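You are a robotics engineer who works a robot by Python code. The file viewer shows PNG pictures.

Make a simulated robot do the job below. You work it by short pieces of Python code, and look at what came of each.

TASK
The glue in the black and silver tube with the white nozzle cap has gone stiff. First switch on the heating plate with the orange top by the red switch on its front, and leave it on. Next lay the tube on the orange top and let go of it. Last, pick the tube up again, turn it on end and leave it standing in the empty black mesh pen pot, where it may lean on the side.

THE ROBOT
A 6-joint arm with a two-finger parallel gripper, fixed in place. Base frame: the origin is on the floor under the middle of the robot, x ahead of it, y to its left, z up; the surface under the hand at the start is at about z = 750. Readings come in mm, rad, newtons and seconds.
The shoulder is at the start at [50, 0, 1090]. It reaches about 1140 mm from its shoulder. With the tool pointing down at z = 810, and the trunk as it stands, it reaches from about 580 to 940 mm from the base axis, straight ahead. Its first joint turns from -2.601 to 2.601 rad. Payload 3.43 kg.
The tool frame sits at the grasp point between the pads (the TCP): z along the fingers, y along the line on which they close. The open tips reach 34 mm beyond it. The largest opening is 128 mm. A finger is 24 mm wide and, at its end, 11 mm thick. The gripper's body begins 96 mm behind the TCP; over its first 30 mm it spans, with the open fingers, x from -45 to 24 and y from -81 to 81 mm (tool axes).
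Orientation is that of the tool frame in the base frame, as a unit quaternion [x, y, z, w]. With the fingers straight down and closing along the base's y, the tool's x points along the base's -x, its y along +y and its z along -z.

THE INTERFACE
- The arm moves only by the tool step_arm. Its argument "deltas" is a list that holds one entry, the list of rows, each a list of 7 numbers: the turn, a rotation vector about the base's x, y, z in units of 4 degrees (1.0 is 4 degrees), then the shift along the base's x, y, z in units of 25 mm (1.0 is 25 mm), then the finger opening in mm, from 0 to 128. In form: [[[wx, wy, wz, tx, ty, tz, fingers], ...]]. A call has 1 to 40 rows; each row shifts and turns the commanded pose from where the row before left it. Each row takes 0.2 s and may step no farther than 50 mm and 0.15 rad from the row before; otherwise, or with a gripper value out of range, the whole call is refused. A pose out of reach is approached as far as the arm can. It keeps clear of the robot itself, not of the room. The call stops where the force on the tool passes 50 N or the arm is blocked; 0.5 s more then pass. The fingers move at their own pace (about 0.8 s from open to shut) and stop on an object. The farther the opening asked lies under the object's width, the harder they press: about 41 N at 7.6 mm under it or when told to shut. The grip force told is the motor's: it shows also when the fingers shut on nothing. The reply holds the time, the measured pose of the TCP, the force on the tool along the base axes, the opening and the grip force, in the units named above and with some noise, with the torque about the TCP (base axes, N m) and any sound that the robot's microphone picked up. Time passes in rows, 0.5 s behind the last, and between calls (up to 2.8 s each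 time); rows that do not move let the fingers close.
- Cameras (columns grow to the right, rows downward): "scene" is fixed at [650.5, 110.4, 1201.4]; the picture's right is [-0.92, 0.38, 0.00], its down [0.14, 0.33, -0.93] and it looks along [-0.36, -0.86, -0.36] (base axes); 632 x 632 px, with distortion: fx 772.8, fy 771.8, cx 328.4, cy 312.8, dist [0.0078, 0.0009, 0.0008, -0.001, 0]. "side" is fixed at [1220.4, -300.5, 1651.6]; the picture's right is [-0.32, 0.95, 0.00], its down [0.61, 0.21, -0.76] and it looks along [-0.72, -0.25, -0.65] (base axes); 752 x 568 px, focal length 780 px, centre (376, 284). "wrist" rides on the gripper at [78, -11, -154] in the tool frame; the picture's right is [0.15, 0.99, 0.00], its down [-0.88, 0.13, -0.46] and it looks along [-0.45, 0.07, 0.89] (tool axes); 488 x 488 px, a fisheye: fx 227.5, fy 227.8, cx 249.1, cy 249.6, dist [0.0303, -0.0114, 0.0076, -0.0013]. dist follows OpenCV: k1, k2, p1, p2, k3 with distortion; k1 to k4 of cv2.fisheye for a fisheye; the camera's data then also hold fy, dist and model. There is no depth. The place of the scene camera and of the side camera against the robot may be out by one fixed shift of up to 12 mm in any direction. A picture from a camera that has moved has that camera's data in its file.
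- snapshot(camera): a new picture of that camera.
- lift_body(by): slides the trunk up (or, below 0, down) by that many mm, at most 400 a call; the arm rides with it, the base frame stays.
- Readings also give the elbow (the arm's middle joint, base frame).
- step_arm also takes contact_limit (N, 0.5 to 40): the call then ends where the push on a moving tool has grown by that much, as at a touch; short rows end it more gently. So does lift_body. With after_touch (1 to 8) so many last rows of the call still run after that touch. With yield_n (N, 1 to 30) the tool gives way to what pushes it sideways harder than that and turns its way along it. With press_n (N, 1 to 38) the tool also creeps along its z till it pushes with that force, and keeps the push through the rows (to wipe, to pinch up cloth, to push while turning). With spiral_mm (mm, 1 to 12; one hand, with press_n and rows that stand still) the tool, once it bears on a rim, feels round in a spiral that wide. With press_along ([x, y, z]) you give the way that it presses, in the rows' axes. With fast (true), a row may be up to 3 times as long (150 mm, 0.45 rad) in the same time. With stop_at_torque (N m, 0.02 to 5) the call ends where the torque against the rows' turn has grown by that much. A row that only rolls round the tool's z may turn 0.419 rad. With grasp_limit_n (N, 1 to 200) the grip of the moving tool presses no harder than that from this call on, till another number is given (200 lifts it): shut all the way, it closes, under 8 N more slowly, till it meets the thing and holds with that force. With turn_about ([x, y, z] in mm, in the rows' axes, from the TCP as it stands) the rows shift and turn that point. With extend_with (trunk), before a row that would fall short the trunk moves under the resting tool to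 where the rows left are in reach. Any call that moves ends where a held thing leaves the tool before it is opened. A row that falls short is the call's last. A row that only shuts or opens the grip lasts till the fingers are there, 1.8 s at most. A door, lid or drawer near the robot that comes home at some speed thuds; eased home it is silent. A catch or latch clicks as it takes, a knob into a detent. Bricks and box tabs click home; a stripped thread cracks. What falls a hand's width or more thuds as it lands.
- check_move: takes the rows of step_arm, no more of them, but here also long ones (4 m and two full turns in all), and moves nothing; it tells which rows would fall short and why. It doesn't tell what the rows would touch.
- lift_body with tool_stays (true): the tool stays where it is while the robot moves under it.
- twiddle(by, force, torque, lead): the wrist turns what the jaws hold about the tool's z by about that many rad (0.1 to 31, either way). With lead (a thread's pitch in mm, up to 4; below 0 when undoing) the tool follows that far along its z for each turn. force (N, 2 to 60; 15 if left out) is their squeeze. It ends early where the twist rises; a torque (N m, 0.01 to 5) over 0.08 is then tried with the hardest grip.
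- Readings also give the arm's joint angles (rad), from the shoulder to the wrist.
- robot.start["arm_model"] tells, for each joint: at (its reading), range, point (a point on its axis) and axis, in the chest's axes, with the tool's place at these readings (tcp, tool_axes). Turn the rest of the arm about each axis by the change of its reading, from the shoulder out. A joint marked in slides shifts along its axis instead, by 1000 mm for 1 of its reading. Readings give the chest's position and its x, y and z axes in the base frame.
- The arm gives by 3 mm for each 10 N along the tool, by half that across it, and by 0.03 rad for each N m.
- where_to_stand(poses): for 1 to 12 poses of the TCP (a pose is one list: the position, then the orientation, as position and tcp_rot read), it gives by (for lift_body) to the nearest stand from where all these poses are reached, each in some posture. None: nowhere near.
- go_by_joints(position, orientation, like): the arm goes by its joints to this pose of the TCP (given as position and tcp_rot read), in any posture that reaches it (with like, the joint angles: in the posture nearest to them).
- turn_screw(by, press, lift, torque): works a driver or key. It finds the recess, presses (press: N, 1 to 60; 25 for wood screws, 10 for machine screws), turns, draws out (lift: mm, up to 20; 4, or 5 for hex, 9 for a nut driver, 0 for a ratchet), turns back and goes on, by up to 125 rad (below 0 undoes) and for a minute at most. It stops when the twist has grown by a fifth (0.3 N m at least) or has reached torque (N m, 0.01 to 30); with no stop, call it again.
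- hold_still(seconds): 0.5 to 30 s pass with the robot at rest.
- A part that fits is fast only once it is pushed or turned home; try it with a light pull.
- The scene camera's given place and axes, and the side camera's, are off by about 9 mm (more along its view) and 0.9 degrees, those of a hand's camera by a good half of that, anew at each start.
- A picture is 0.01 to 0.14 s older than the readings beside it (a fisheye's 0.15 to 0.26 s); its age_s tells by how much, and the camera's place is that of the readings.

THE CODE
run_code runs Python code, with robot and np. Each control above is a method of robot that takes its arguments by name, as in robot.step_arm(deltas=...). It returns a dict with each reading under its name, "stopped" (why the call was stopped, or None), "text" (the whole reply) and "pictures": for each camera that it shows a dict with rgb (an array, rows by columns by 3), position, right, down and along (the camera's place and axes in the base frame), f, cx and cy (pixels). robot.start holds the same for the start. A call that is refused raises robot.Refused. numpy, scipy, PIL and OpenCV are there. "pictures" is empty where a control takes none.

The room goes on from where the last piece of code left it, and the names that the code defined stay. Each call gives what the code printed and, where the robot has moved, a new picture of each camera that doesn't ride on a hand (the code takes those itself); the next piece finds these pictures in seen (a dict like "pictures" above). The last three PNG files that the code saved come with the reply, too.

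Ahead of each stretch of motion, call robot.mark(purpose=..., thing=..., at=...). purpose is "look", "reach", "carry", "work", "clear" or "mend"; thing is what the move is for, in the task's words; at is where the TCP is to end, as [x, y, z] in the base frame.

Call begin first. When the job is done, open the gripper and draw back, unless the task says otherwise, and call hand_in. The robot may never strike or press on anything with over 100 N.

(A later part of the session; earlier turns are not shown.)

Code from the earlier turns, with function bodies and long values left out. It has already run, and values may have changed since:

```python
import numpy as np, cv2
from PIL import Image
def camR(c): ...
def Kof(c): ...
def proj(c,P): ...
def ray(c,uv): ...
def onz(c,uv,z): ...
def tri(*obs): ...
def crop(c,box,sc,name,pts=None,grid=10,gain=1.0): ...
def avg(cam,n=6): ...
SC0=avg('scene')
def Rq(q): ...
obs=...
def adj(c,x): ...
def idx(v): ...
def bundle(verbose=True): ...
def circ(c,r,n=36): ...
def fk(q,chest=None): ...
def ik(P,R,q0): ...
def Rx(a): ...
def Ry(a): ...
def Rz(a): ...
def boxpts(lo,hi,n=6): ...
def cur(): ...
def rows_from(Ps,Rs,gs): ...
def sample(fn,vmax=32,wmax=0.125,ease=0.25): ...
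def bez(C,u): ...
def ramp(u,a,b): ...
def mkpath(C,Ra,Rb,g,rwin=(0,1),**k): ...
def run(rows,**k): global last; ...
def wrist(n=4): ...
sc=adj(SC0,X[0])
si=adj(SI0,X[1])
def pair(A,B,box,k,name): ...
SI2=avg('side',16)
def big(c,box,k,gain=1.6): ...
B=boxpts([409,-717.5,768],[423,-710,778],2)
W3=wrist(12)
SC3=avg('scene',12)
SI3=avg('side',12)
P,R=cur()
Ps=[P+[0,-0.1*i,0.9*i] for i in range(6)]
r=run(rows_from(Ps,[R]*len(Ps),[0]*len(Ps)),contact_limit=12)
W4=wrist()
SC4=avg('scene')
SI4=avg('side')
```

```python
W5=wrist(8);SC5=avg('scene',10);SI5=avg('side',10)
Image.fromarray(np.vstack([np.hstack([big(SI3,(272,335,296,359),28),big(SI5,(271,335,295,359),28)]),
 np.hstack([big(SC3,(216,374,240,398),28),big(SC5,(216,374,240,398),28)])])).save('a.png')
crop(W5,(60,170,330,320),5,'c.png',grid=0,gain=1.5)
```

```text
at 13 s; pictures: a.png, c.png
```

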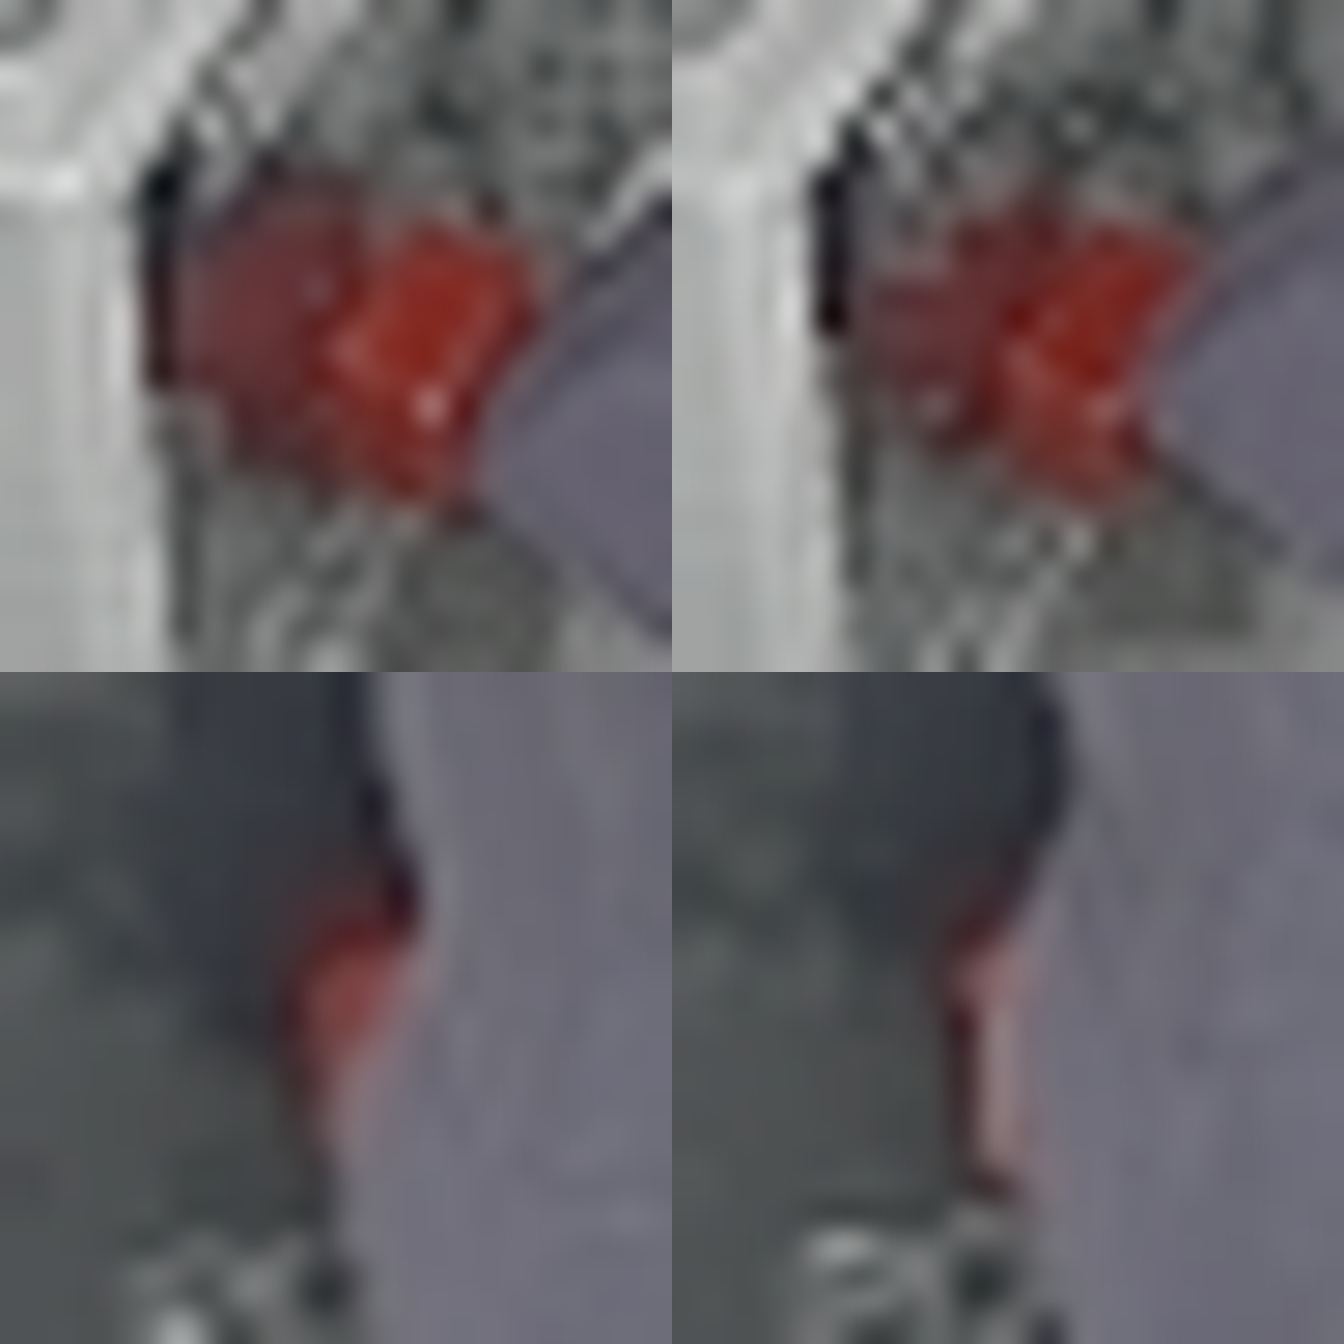

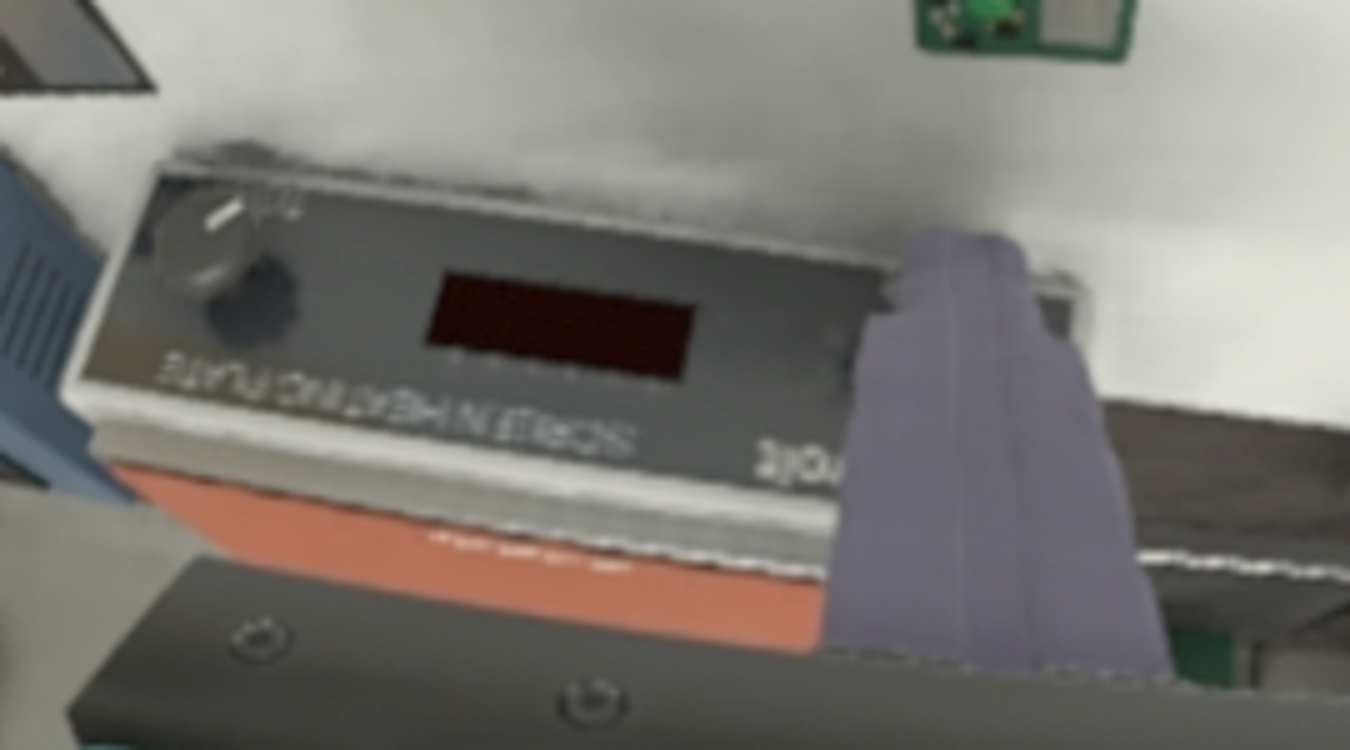

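```python
P,R=cur()
T=np.array([414,-664,799.])
robot.mark(purpose='clear',thing='red switch of the heating plate with the orange top',at=T.tolist())
Ps=[P+(T-P)*a for a in(0,.15,.5,.85,1)]
r=run(rows_from(Ps,[R]*len(Ps),[0]*len(Ps)))
W6=wrist(8);SC6=avg('scene',10);SI6=avg('side',10)
Image.fromarray(np.vstack([np.hstack([big(SI2,(279,335,303,359),20),big(SI5,(271,335,295,359),20),big(SI6,(271,335,295,359),20)]),
 np.hstack([big(SC0,(224,378,248,402),20),big(SC5,(218,374,242,398),20),big(SC6,(218,374,242,398),20)])])).save('a.png')
crop(W6,(60,170,330,320),5,'c.png',grid=0,gain=1.5)
```

```text
t: 14.1
position: [412.2, -665.8, 799.1]
tcp_rot: [0.664, 0.664, -0.242, 0.243]
ft_force: [-0.3, 0.2, -0.5]
torque: [0.0, 0.01, -0.01]
width: 0.0
gripper_force: 32.1
joint angles: [0.949, 1.41, 0.0, 0.112, -0.508, -0.876, 0.845]
elbow: [357.6, -425.1, 1003.7]
joints allow a turn about the tool's z of: [2.094, -3.84]
trunk travel left (down, up): [-565.0, 145.0]
chest position: [-0.7, -0.1, 1089.9]
chest axes: [[1.0, -0.0001, 0.0001], [0.0001, 1.0, 0.0], [-0.0001, 0.0, 1.0]]
at 14 s; pictures: scene, side, a.png, c.png
```

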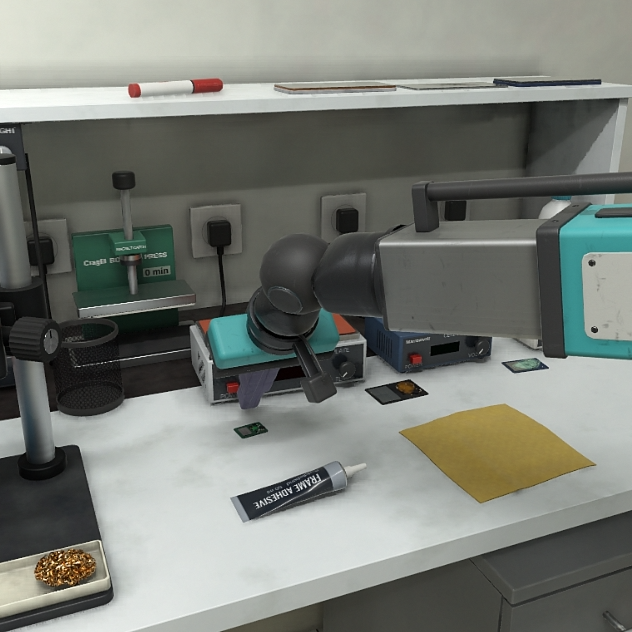

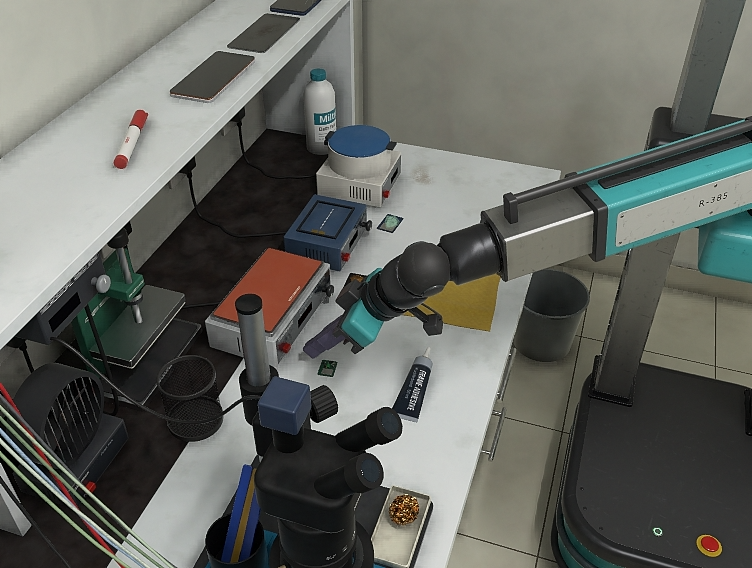

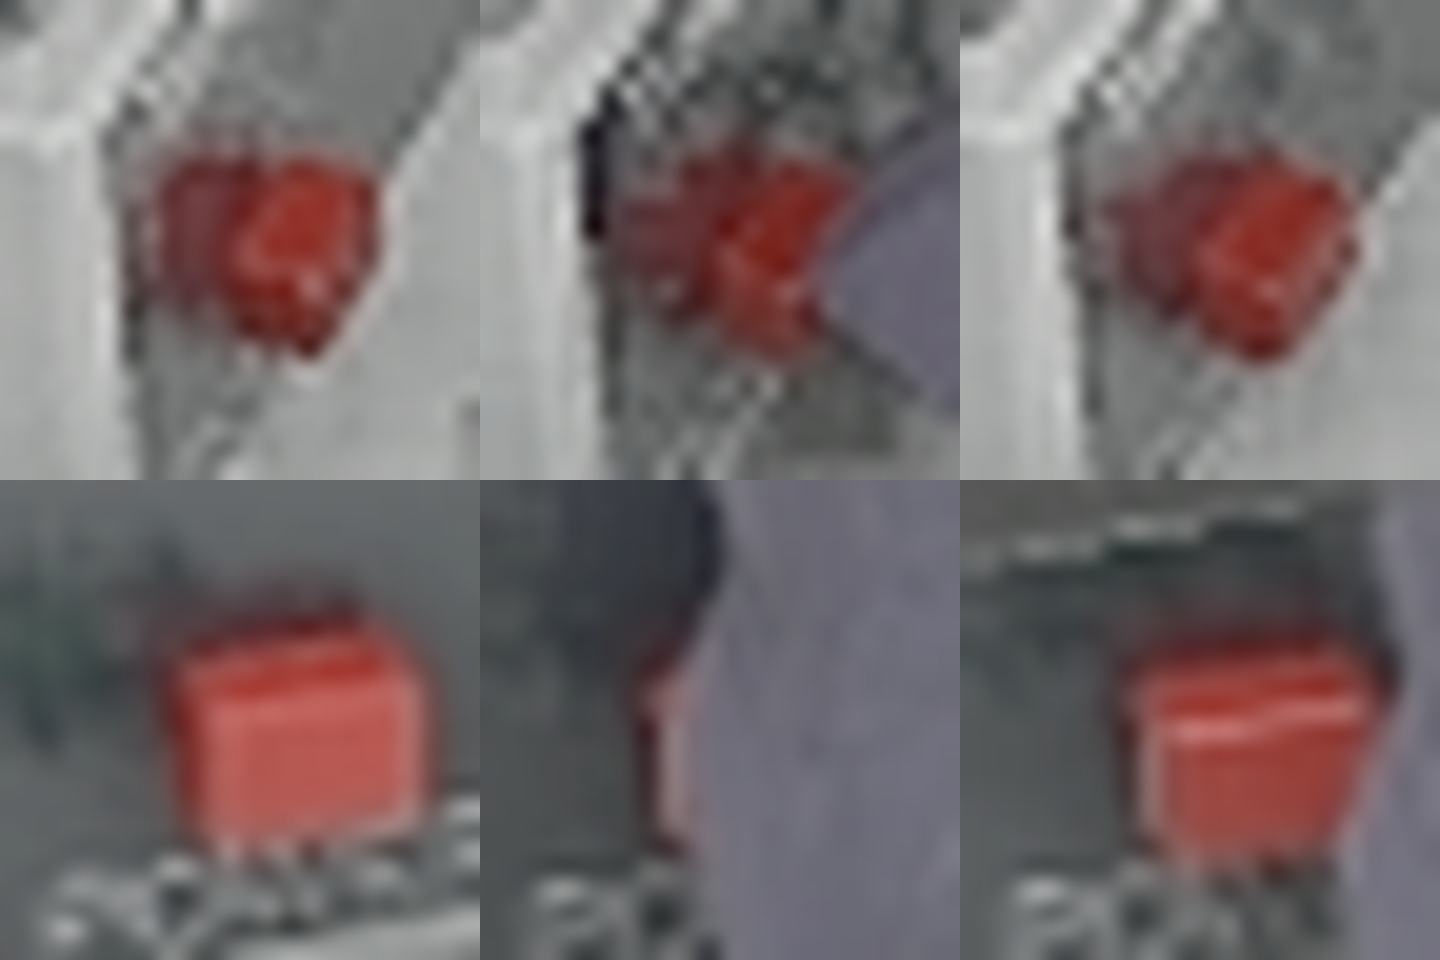

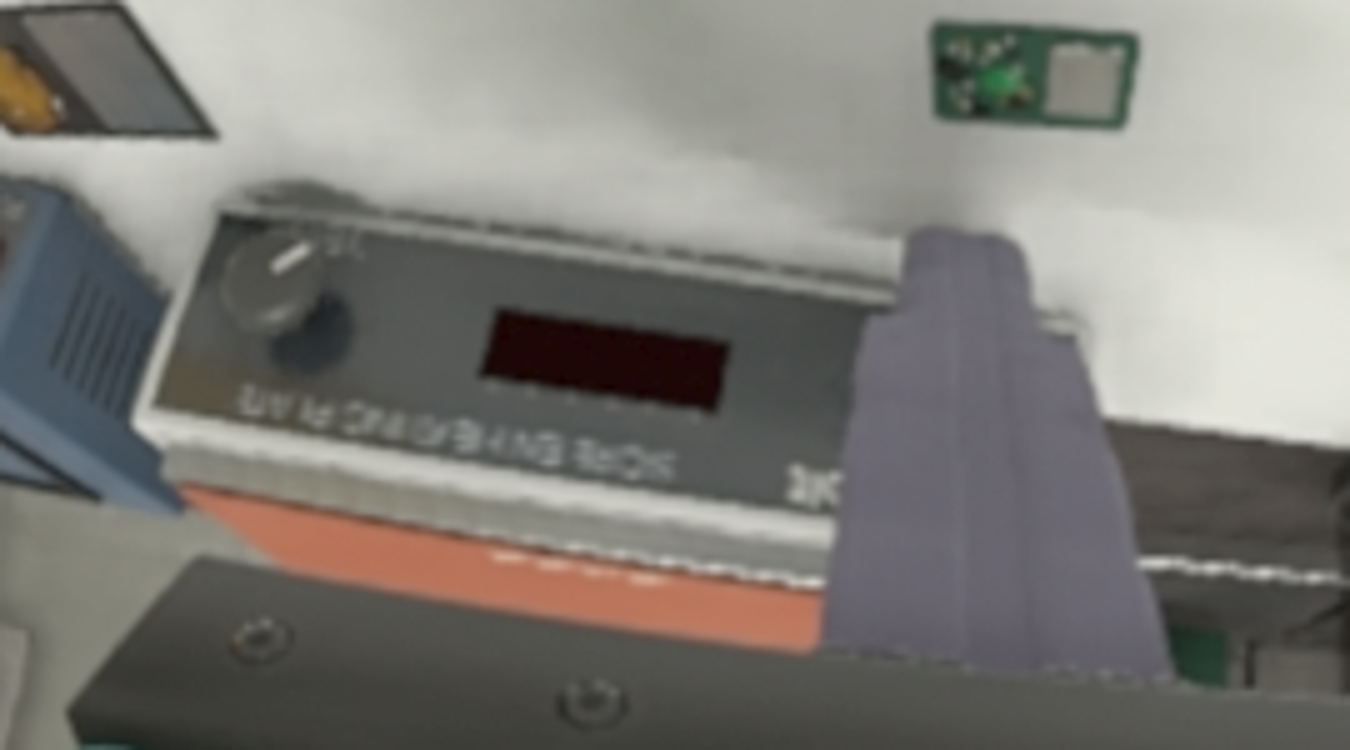

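```python
print('switch now',tri((sc,(232.9,388.3)),(si,(288.3,347.9))))
P,R=cur()
robot.mark(purpose='work',thing='red switch of the heating plate with the orange top',at=[407,-691,787.3])
Ps=[P,np.array([410.8,-670,796.5]),np.array([409,-674.5,793.5]),np.array([407.8,-679,791]),np.array([407,-683,789.3]),np.array([406.6,-686,788.6])]
Ps+=[Ps[-1]+np.array([-0.15,-0.8,-0.2])*i for i in range(1,10)]
r=run(rows_from(Ps,[R]*len(Ps),[0]*len(Ps)),contact_limit=6)
W7=wrist(8);SC7=avg('scene',10);SI7=avg('side',10)
Image.fromarray(np.vstack([np.hstack([big(SI6,(271,335,301,365),20),big(SI7,(271,335,301,365),20)]),
 np.hstack([big(SC6,(218,374,248,404),20),big(SC7,(218,374,248,404),20)])])).save('a.png')
crop(W7,(60,170,330,320),5,'c.png',grid=0,gain=1.5)
```

```text
switch now (array([ 420.81, -721.02,  773.59]), [0.1, 0.1])
t: 17.7
position: [406.5, -690.5, 787.9]
tcp_rot: [0.663, 0.665, -0.242, 0.243]
ft_force: [0.1, 0.4, -0.5]
torque: [0.05, -0.01, 0.01]
width: 0.0
gripper_force: 32.3
joint angles: [0.979, 1.396, 0.0, 0.131, -0.496, -0.85, 0.817]
elbow: [352.3, -452.9, 996.1]
joints allow a turn about the tool's z of: [2.094, -3.84]
trunk travel left (down, up): [-565.0, 145.0]
chest position: [-0.7, -0.1, 1089.9]
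chest axes: [[1.0, -0.0001, 0.0001], [0.0001, 1.0, 0.0], [-0.0001, 0.0, 1.0]]
stopped in row 14: the force on the tool changed by as much as was asked; the commanded pose now lies on the row's line, as far along as the tool got
at 18 s; pictures: scene, side, a.png, c.png
```

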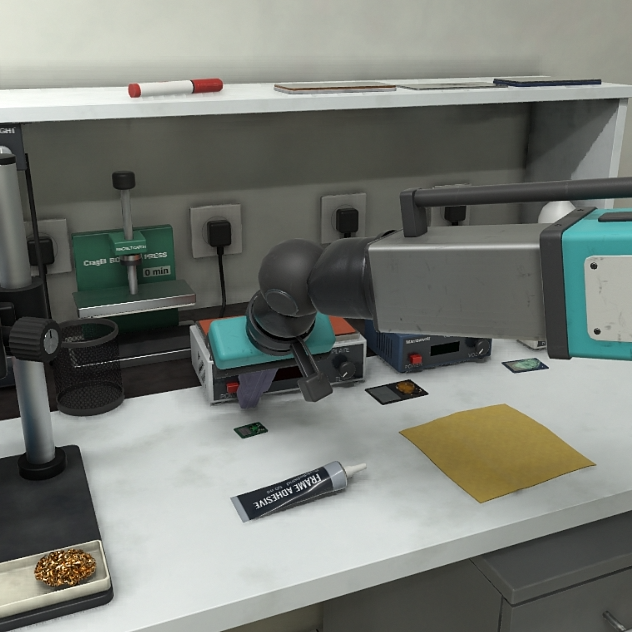

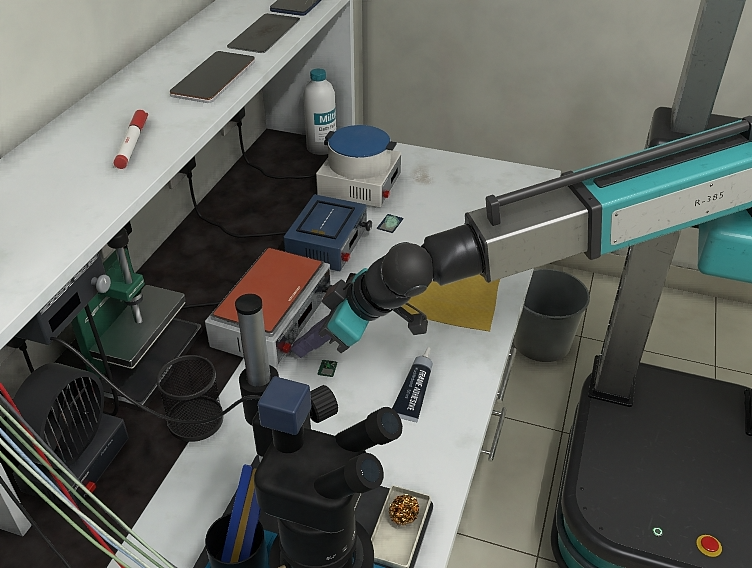

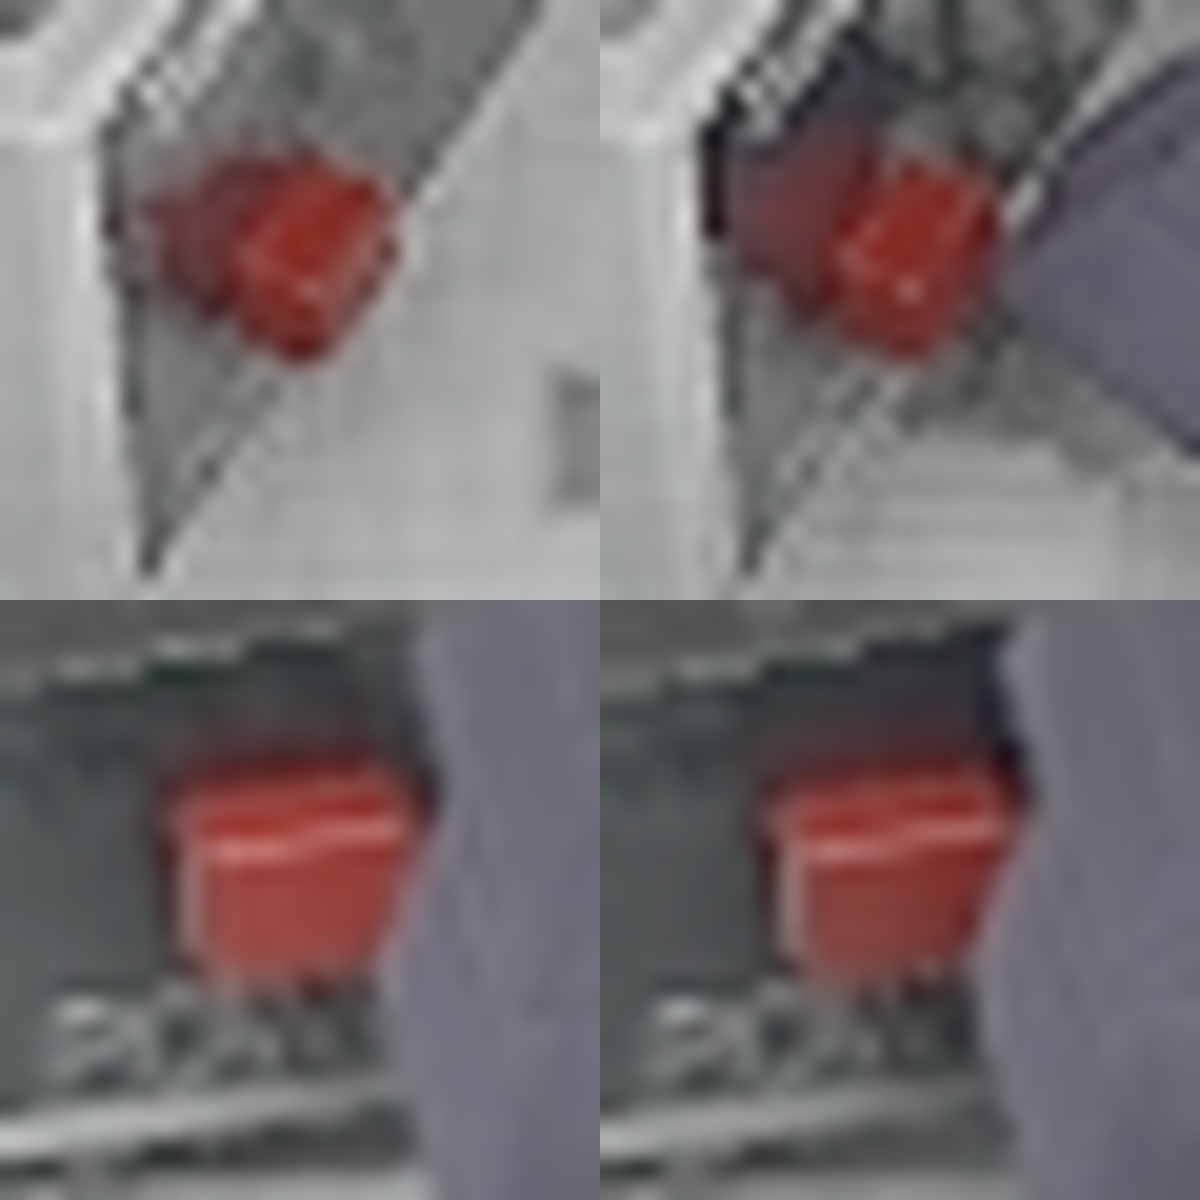

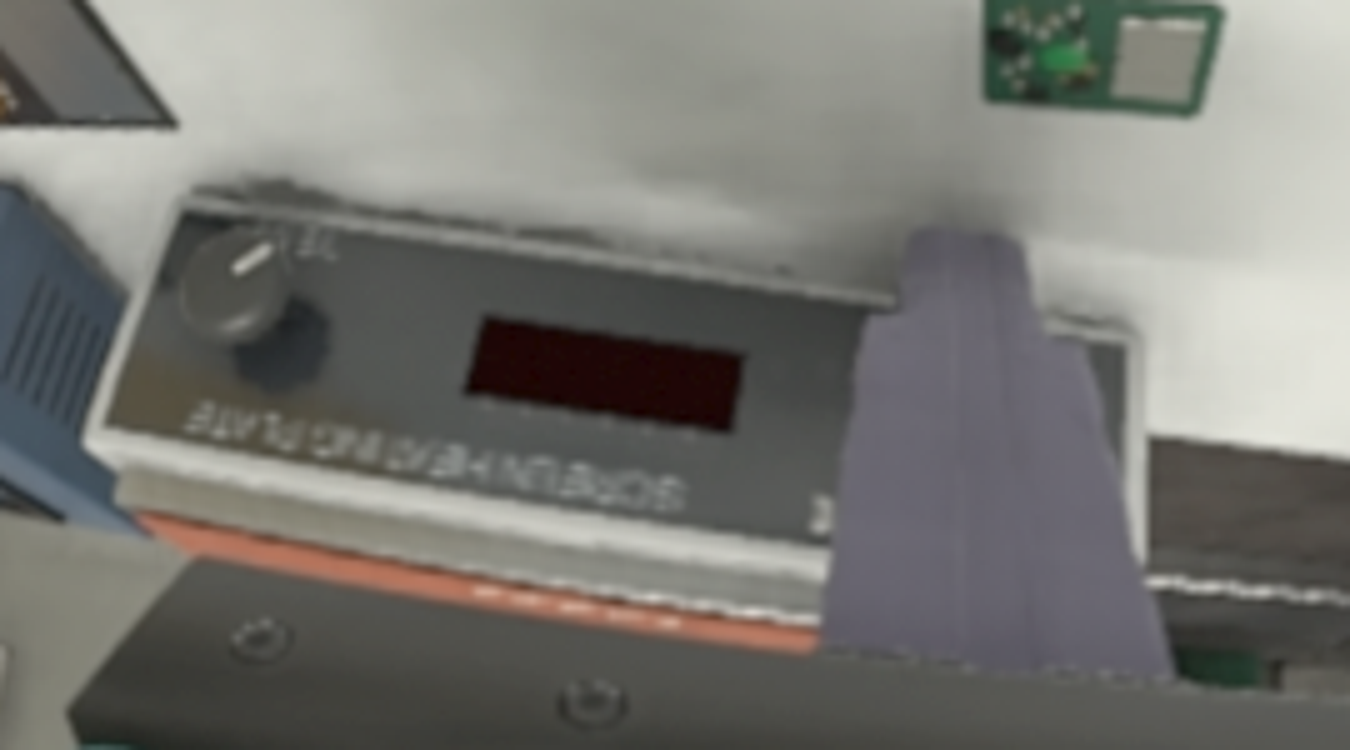

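```python
P,R=cur(); zt=R[:,2]
Pk=np.array([432.5,-691.3,797.5])
robot.mark(purpose='work',thing='red switch of the heating plate with the orange top',at=(Pk+3*zt).round(1).tolist())
Ps,_,_=mkpath([P,P+[2,14,2],Pk-4*zt+[0,12,6],Pk-3*zt],R,R,0,vmax=7)
Ps+=[Pk+zt*a for a in(-1.5,0,1,2,3)]
r=run(rows_from(Ps,[R]*len(Ps),[0]*len(Ps))+[[0]*7]*2,contact_limit=14)
W8=wrist(6);SC8=avg('scene',8);SI8=avg('side',8)
Image.fromarray(np.vstack([np.hstack([big(SI7,(271,335,301,365),15),big(SI8,(271,335,301,365),15)]),
 np.hstack([big(SC7,(218,374,248,404),15),big(SC8,(218,374,248,404),15)])])).save('a.png')
crop(W8,(60,170,330,320),5,'c.png',grid=0,gain=1.5)
```

```text
t: 21.1
position: [433.4, -691.7, 797.2]
tcp_rot: [0.665, 0.664, -0.242, 0.243]
ft_force: [-0.2, 5.1, 3.0]
mean force: [-0.14, 5.2, 2.86]
torque: [-0.02, 0.04, -0.08]
width: 0.0
gripper_force: 32.3
joint angles: [0.946, 1.414, 0.0, 0.145, -0.51, -0.883, 0.846]
elbow: [377.9, -451.5, 999.2]
joints allow a turn about the tool's z of: [2.094, -3.84]
trunk travel left (down, up): [-565.0, 145.0]
chest position: [-0.9, 0.4, 1089.9]
chest axes: [[1.0, -0.0001, 0.0003], [0.0001, 1.0, -0.0005], [-0.0003, 0.0005, 1.0]]
at 21 s; pictures: scene, side, a.png, c.png
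```

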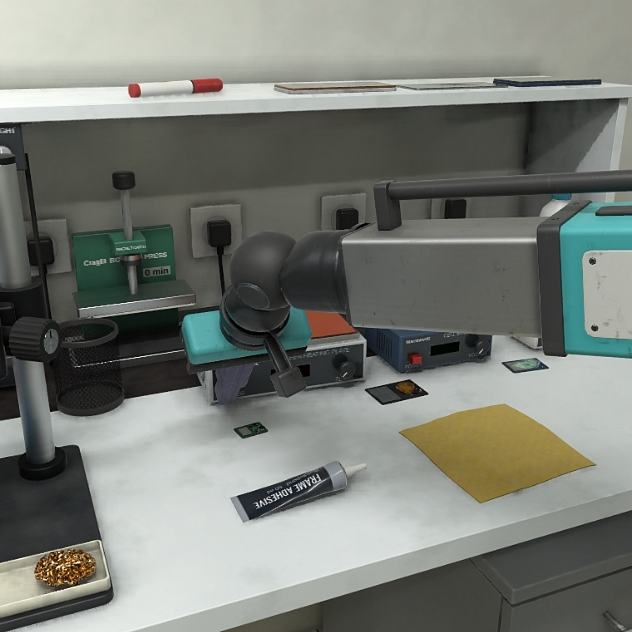

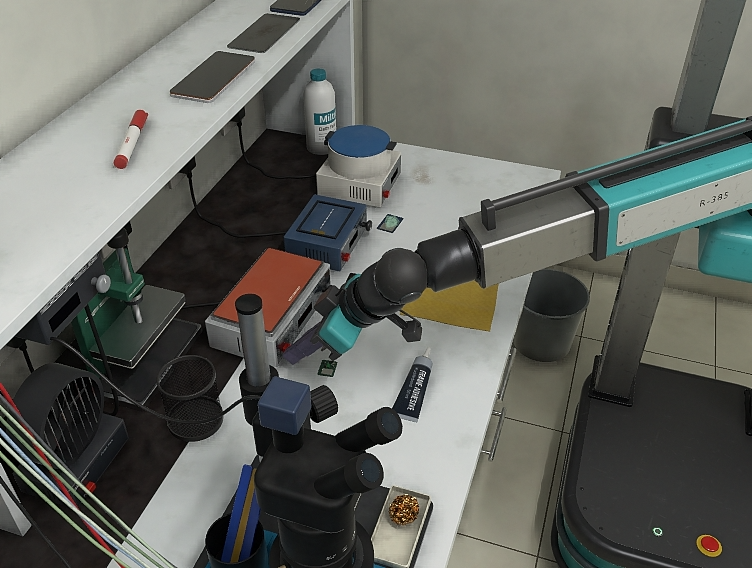

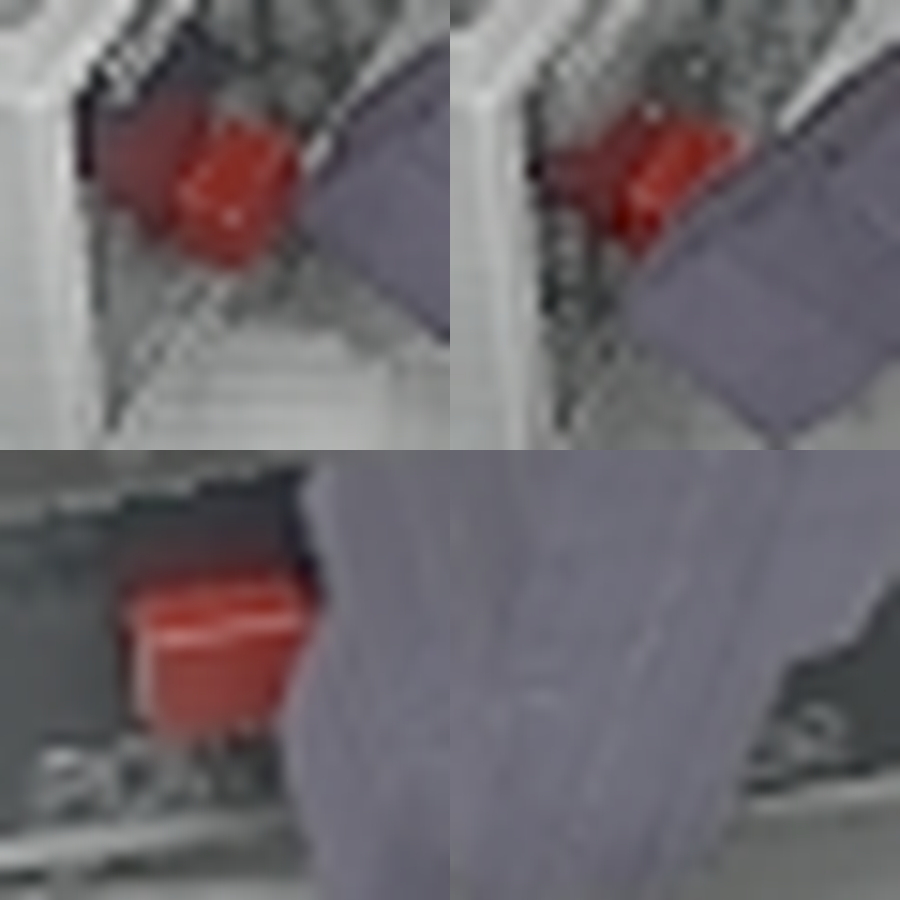

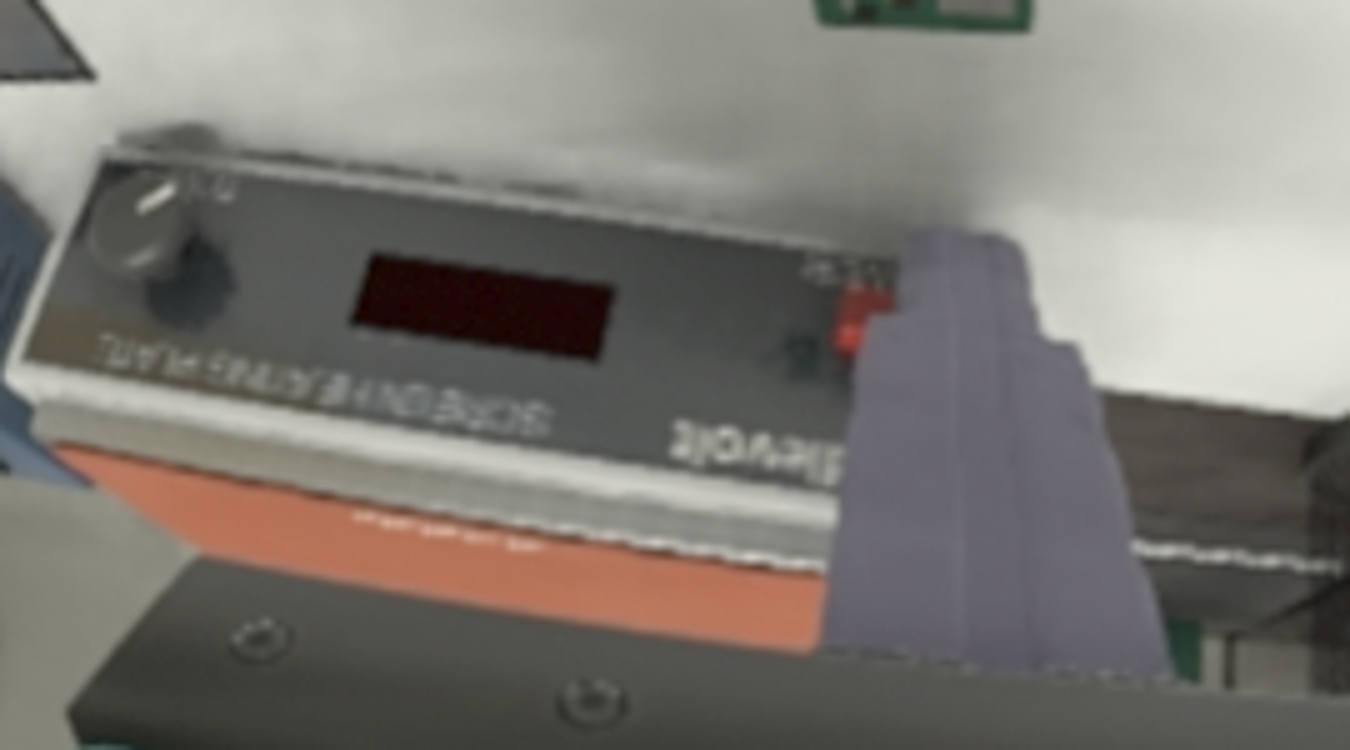

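```python
P,R=cur()
Ps=[P+np.array([0.35,-0.45,-0.7])*i for i in range(6)]
r=run(rows_from(Ps,[R]*len(Ps),[0]*len(Ps))+[[0]*7]*2,contact_limit=16)
W9=wrist(6);SC9=avg('scene',8);SI9=avg('side',8)
Image.fromarray(np.vstack([np.hstack([big(SI8,(271,335,301,365),20),big(SI9,(271,335,301,365),20)]),
 np.hstack([big(W8,(205,212,245,252),15),big(W9,(205,212,245,252),15)])])).save('a.png')
crop(W9,(60,170,330,320),5,'c.png',grid=0,gain=1.5)
```

```text
t: 22.7
position: [436.2, -690.4, 796.1]
tcp_rot: [0.666, 0.662, -0.245, 0.242]
ft_force: [-4.7, 10.1, 8.5]
mean force: [-4.34, 10.17, 9.18]
torque: [-0.04, 0.11, -0.21]
width: 0.0
gripper_force: 32.0
joint angles: [0.942, 1.41, 0.0, 0.147, -0.52, -0.887, 0.859]
elbow: [378.8, -453.7, 999.9]
joints allow a turn about the tool's z of: [2.094, -3.84]
trunk travel left (down, up): [-565.0, 145.0]
chest position: [-0.9, 2.1, 1088.5]
chest axes: [[1.0, 0.0, 0.0008], [0.0, 1.0, -0.0012], [-0.0008, 0.0012, 1.0]]
at 23 s; pictures: scene, side, a.png, c.png
```

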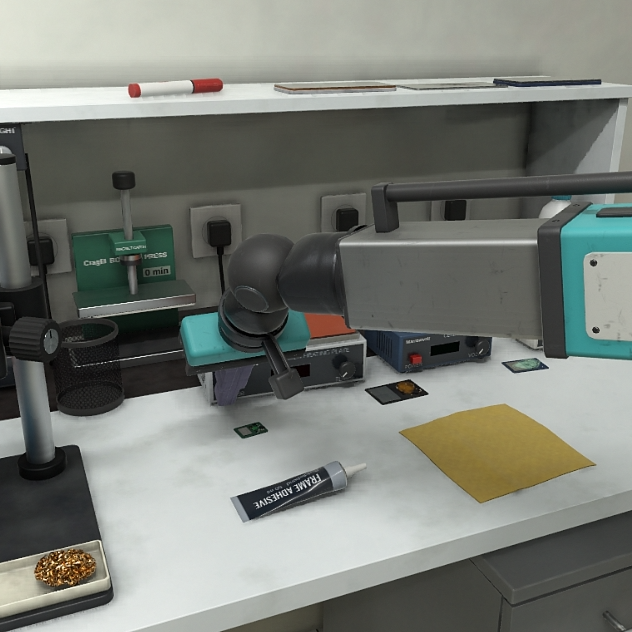

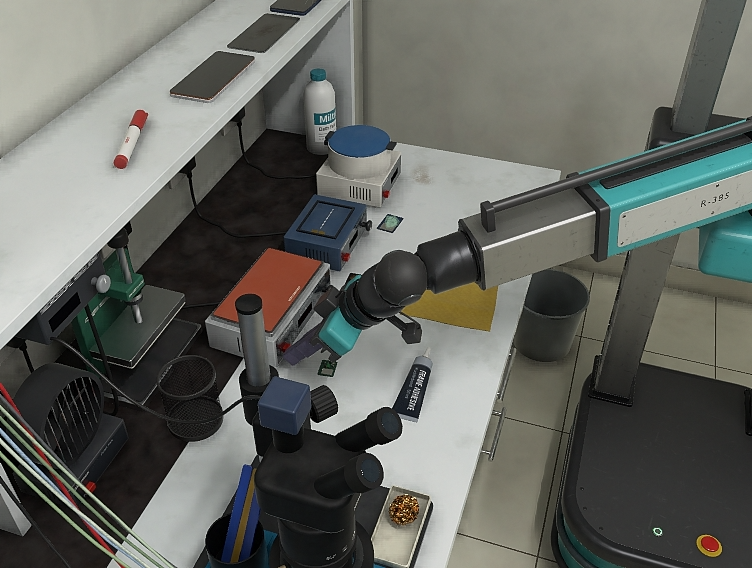

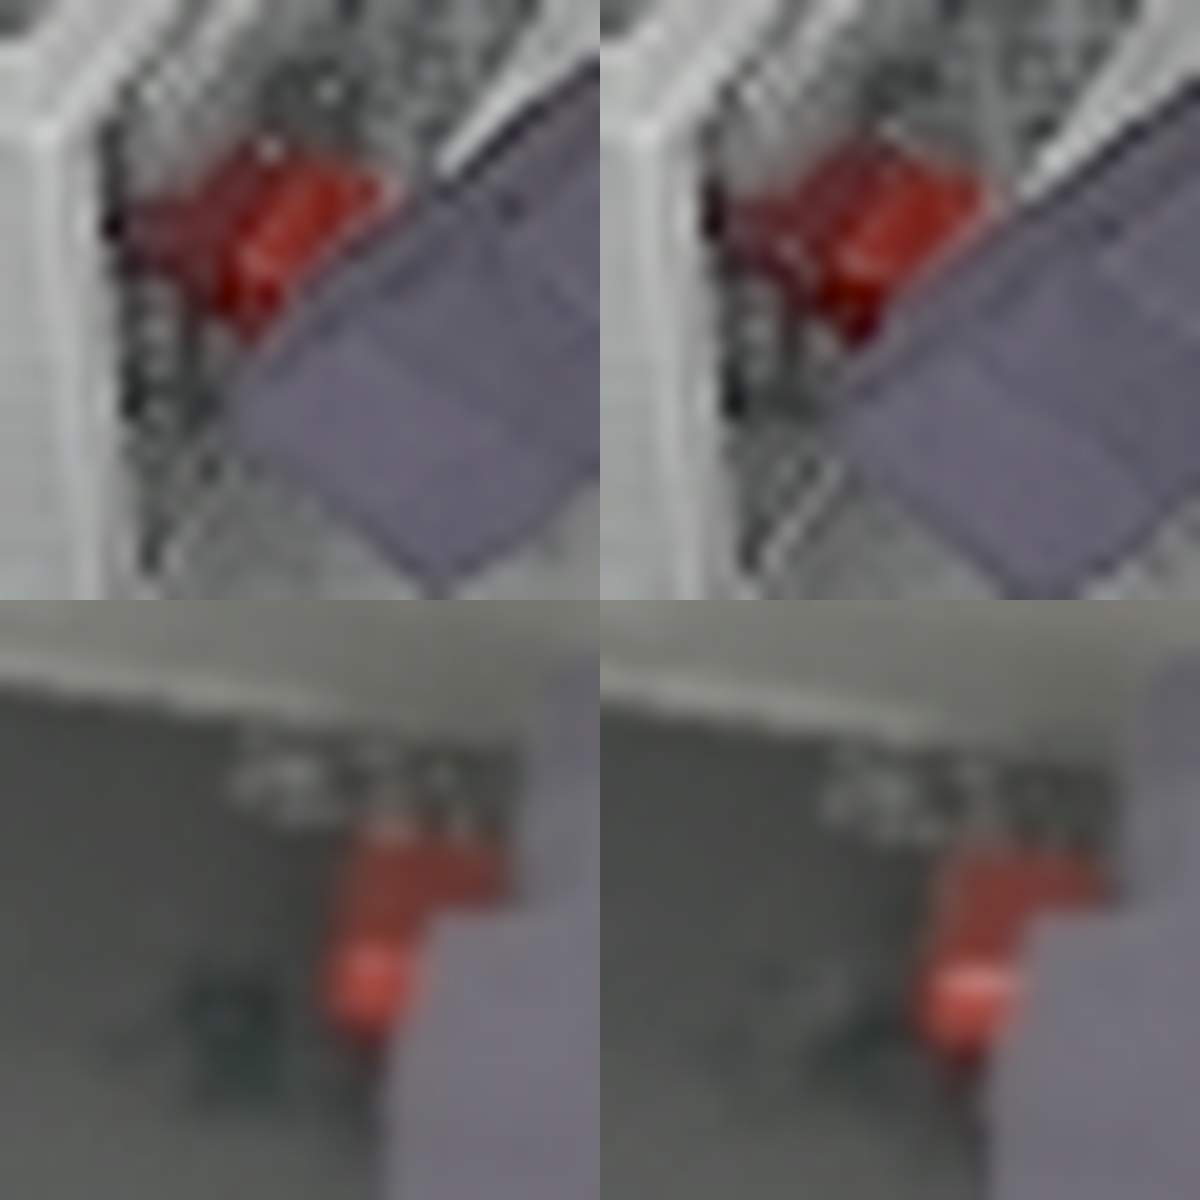

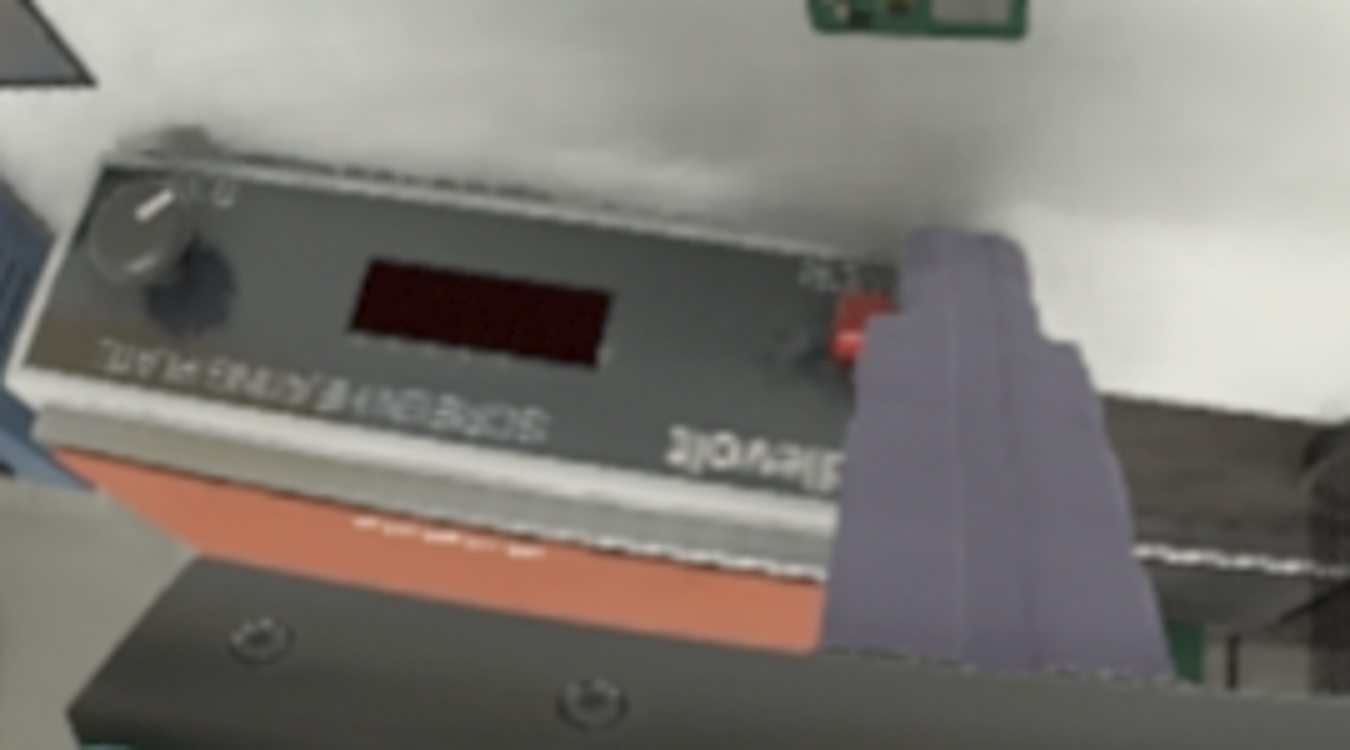

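```python
P,R=cur()
robot.mark(purpose='work',thing='red switch of the heating plate with the orange top',at=(P+[-7,0,0]).round(1).tolist())
Ps=[P+np.array([-1.2,0.15,0])*i for i in range(8)]
r=run(rows_from(Ps,[R]*len(Ps),[0]*len(Ps))+[[0]*7]*2,contact_limit=18)
W10=wrist(6);SC10=avg('scene',8);SI10=avg('side',8)
Image.fromarray(np.vstack([np.hstack([big(SI9,(271,335,301,365),20),big(SI10,(271,335,301,365),20)]),
 np.hstack([big(W9,(205,212,245,252),15),big(W10,(205,212,245,252),15)])])).save('a.png')
crop(W10,(60,170,330,320),5,'c.png',grid=0,gain=1.5)
```

```text
t: 24.7
position: [431.0, -690.2, 794.0]
tcp_rot: [0.662, 0.665, -0.24, 0.247]
ft_force: [7.3, 8.6, 5.6]
mean force: [7.26, 8.57, 4.56]
torque: [0.0, -0.12, 0.15]
width: 0.0
gripper_force: 31.3
joint angles: [0.953, 1.407, 0.0, 0.141, -0.497, -0.864, 0.833]
elbow: [370.2, -450.7, 1000.1]
joints allow a turn about the tool's z of: [2.094, -3.84]
trunk travel left (down, up): [-565.0, 145.0]
chest position: [-0.6, 0.0, 1088.6]
chest axes: [[1.0, 0.0, -0.0002], [0.0, 1.0, -0.0008], [0.0002, 0.0008, 1.0]]
at 25 s; pictures: scene, side, a.png, c.png
```

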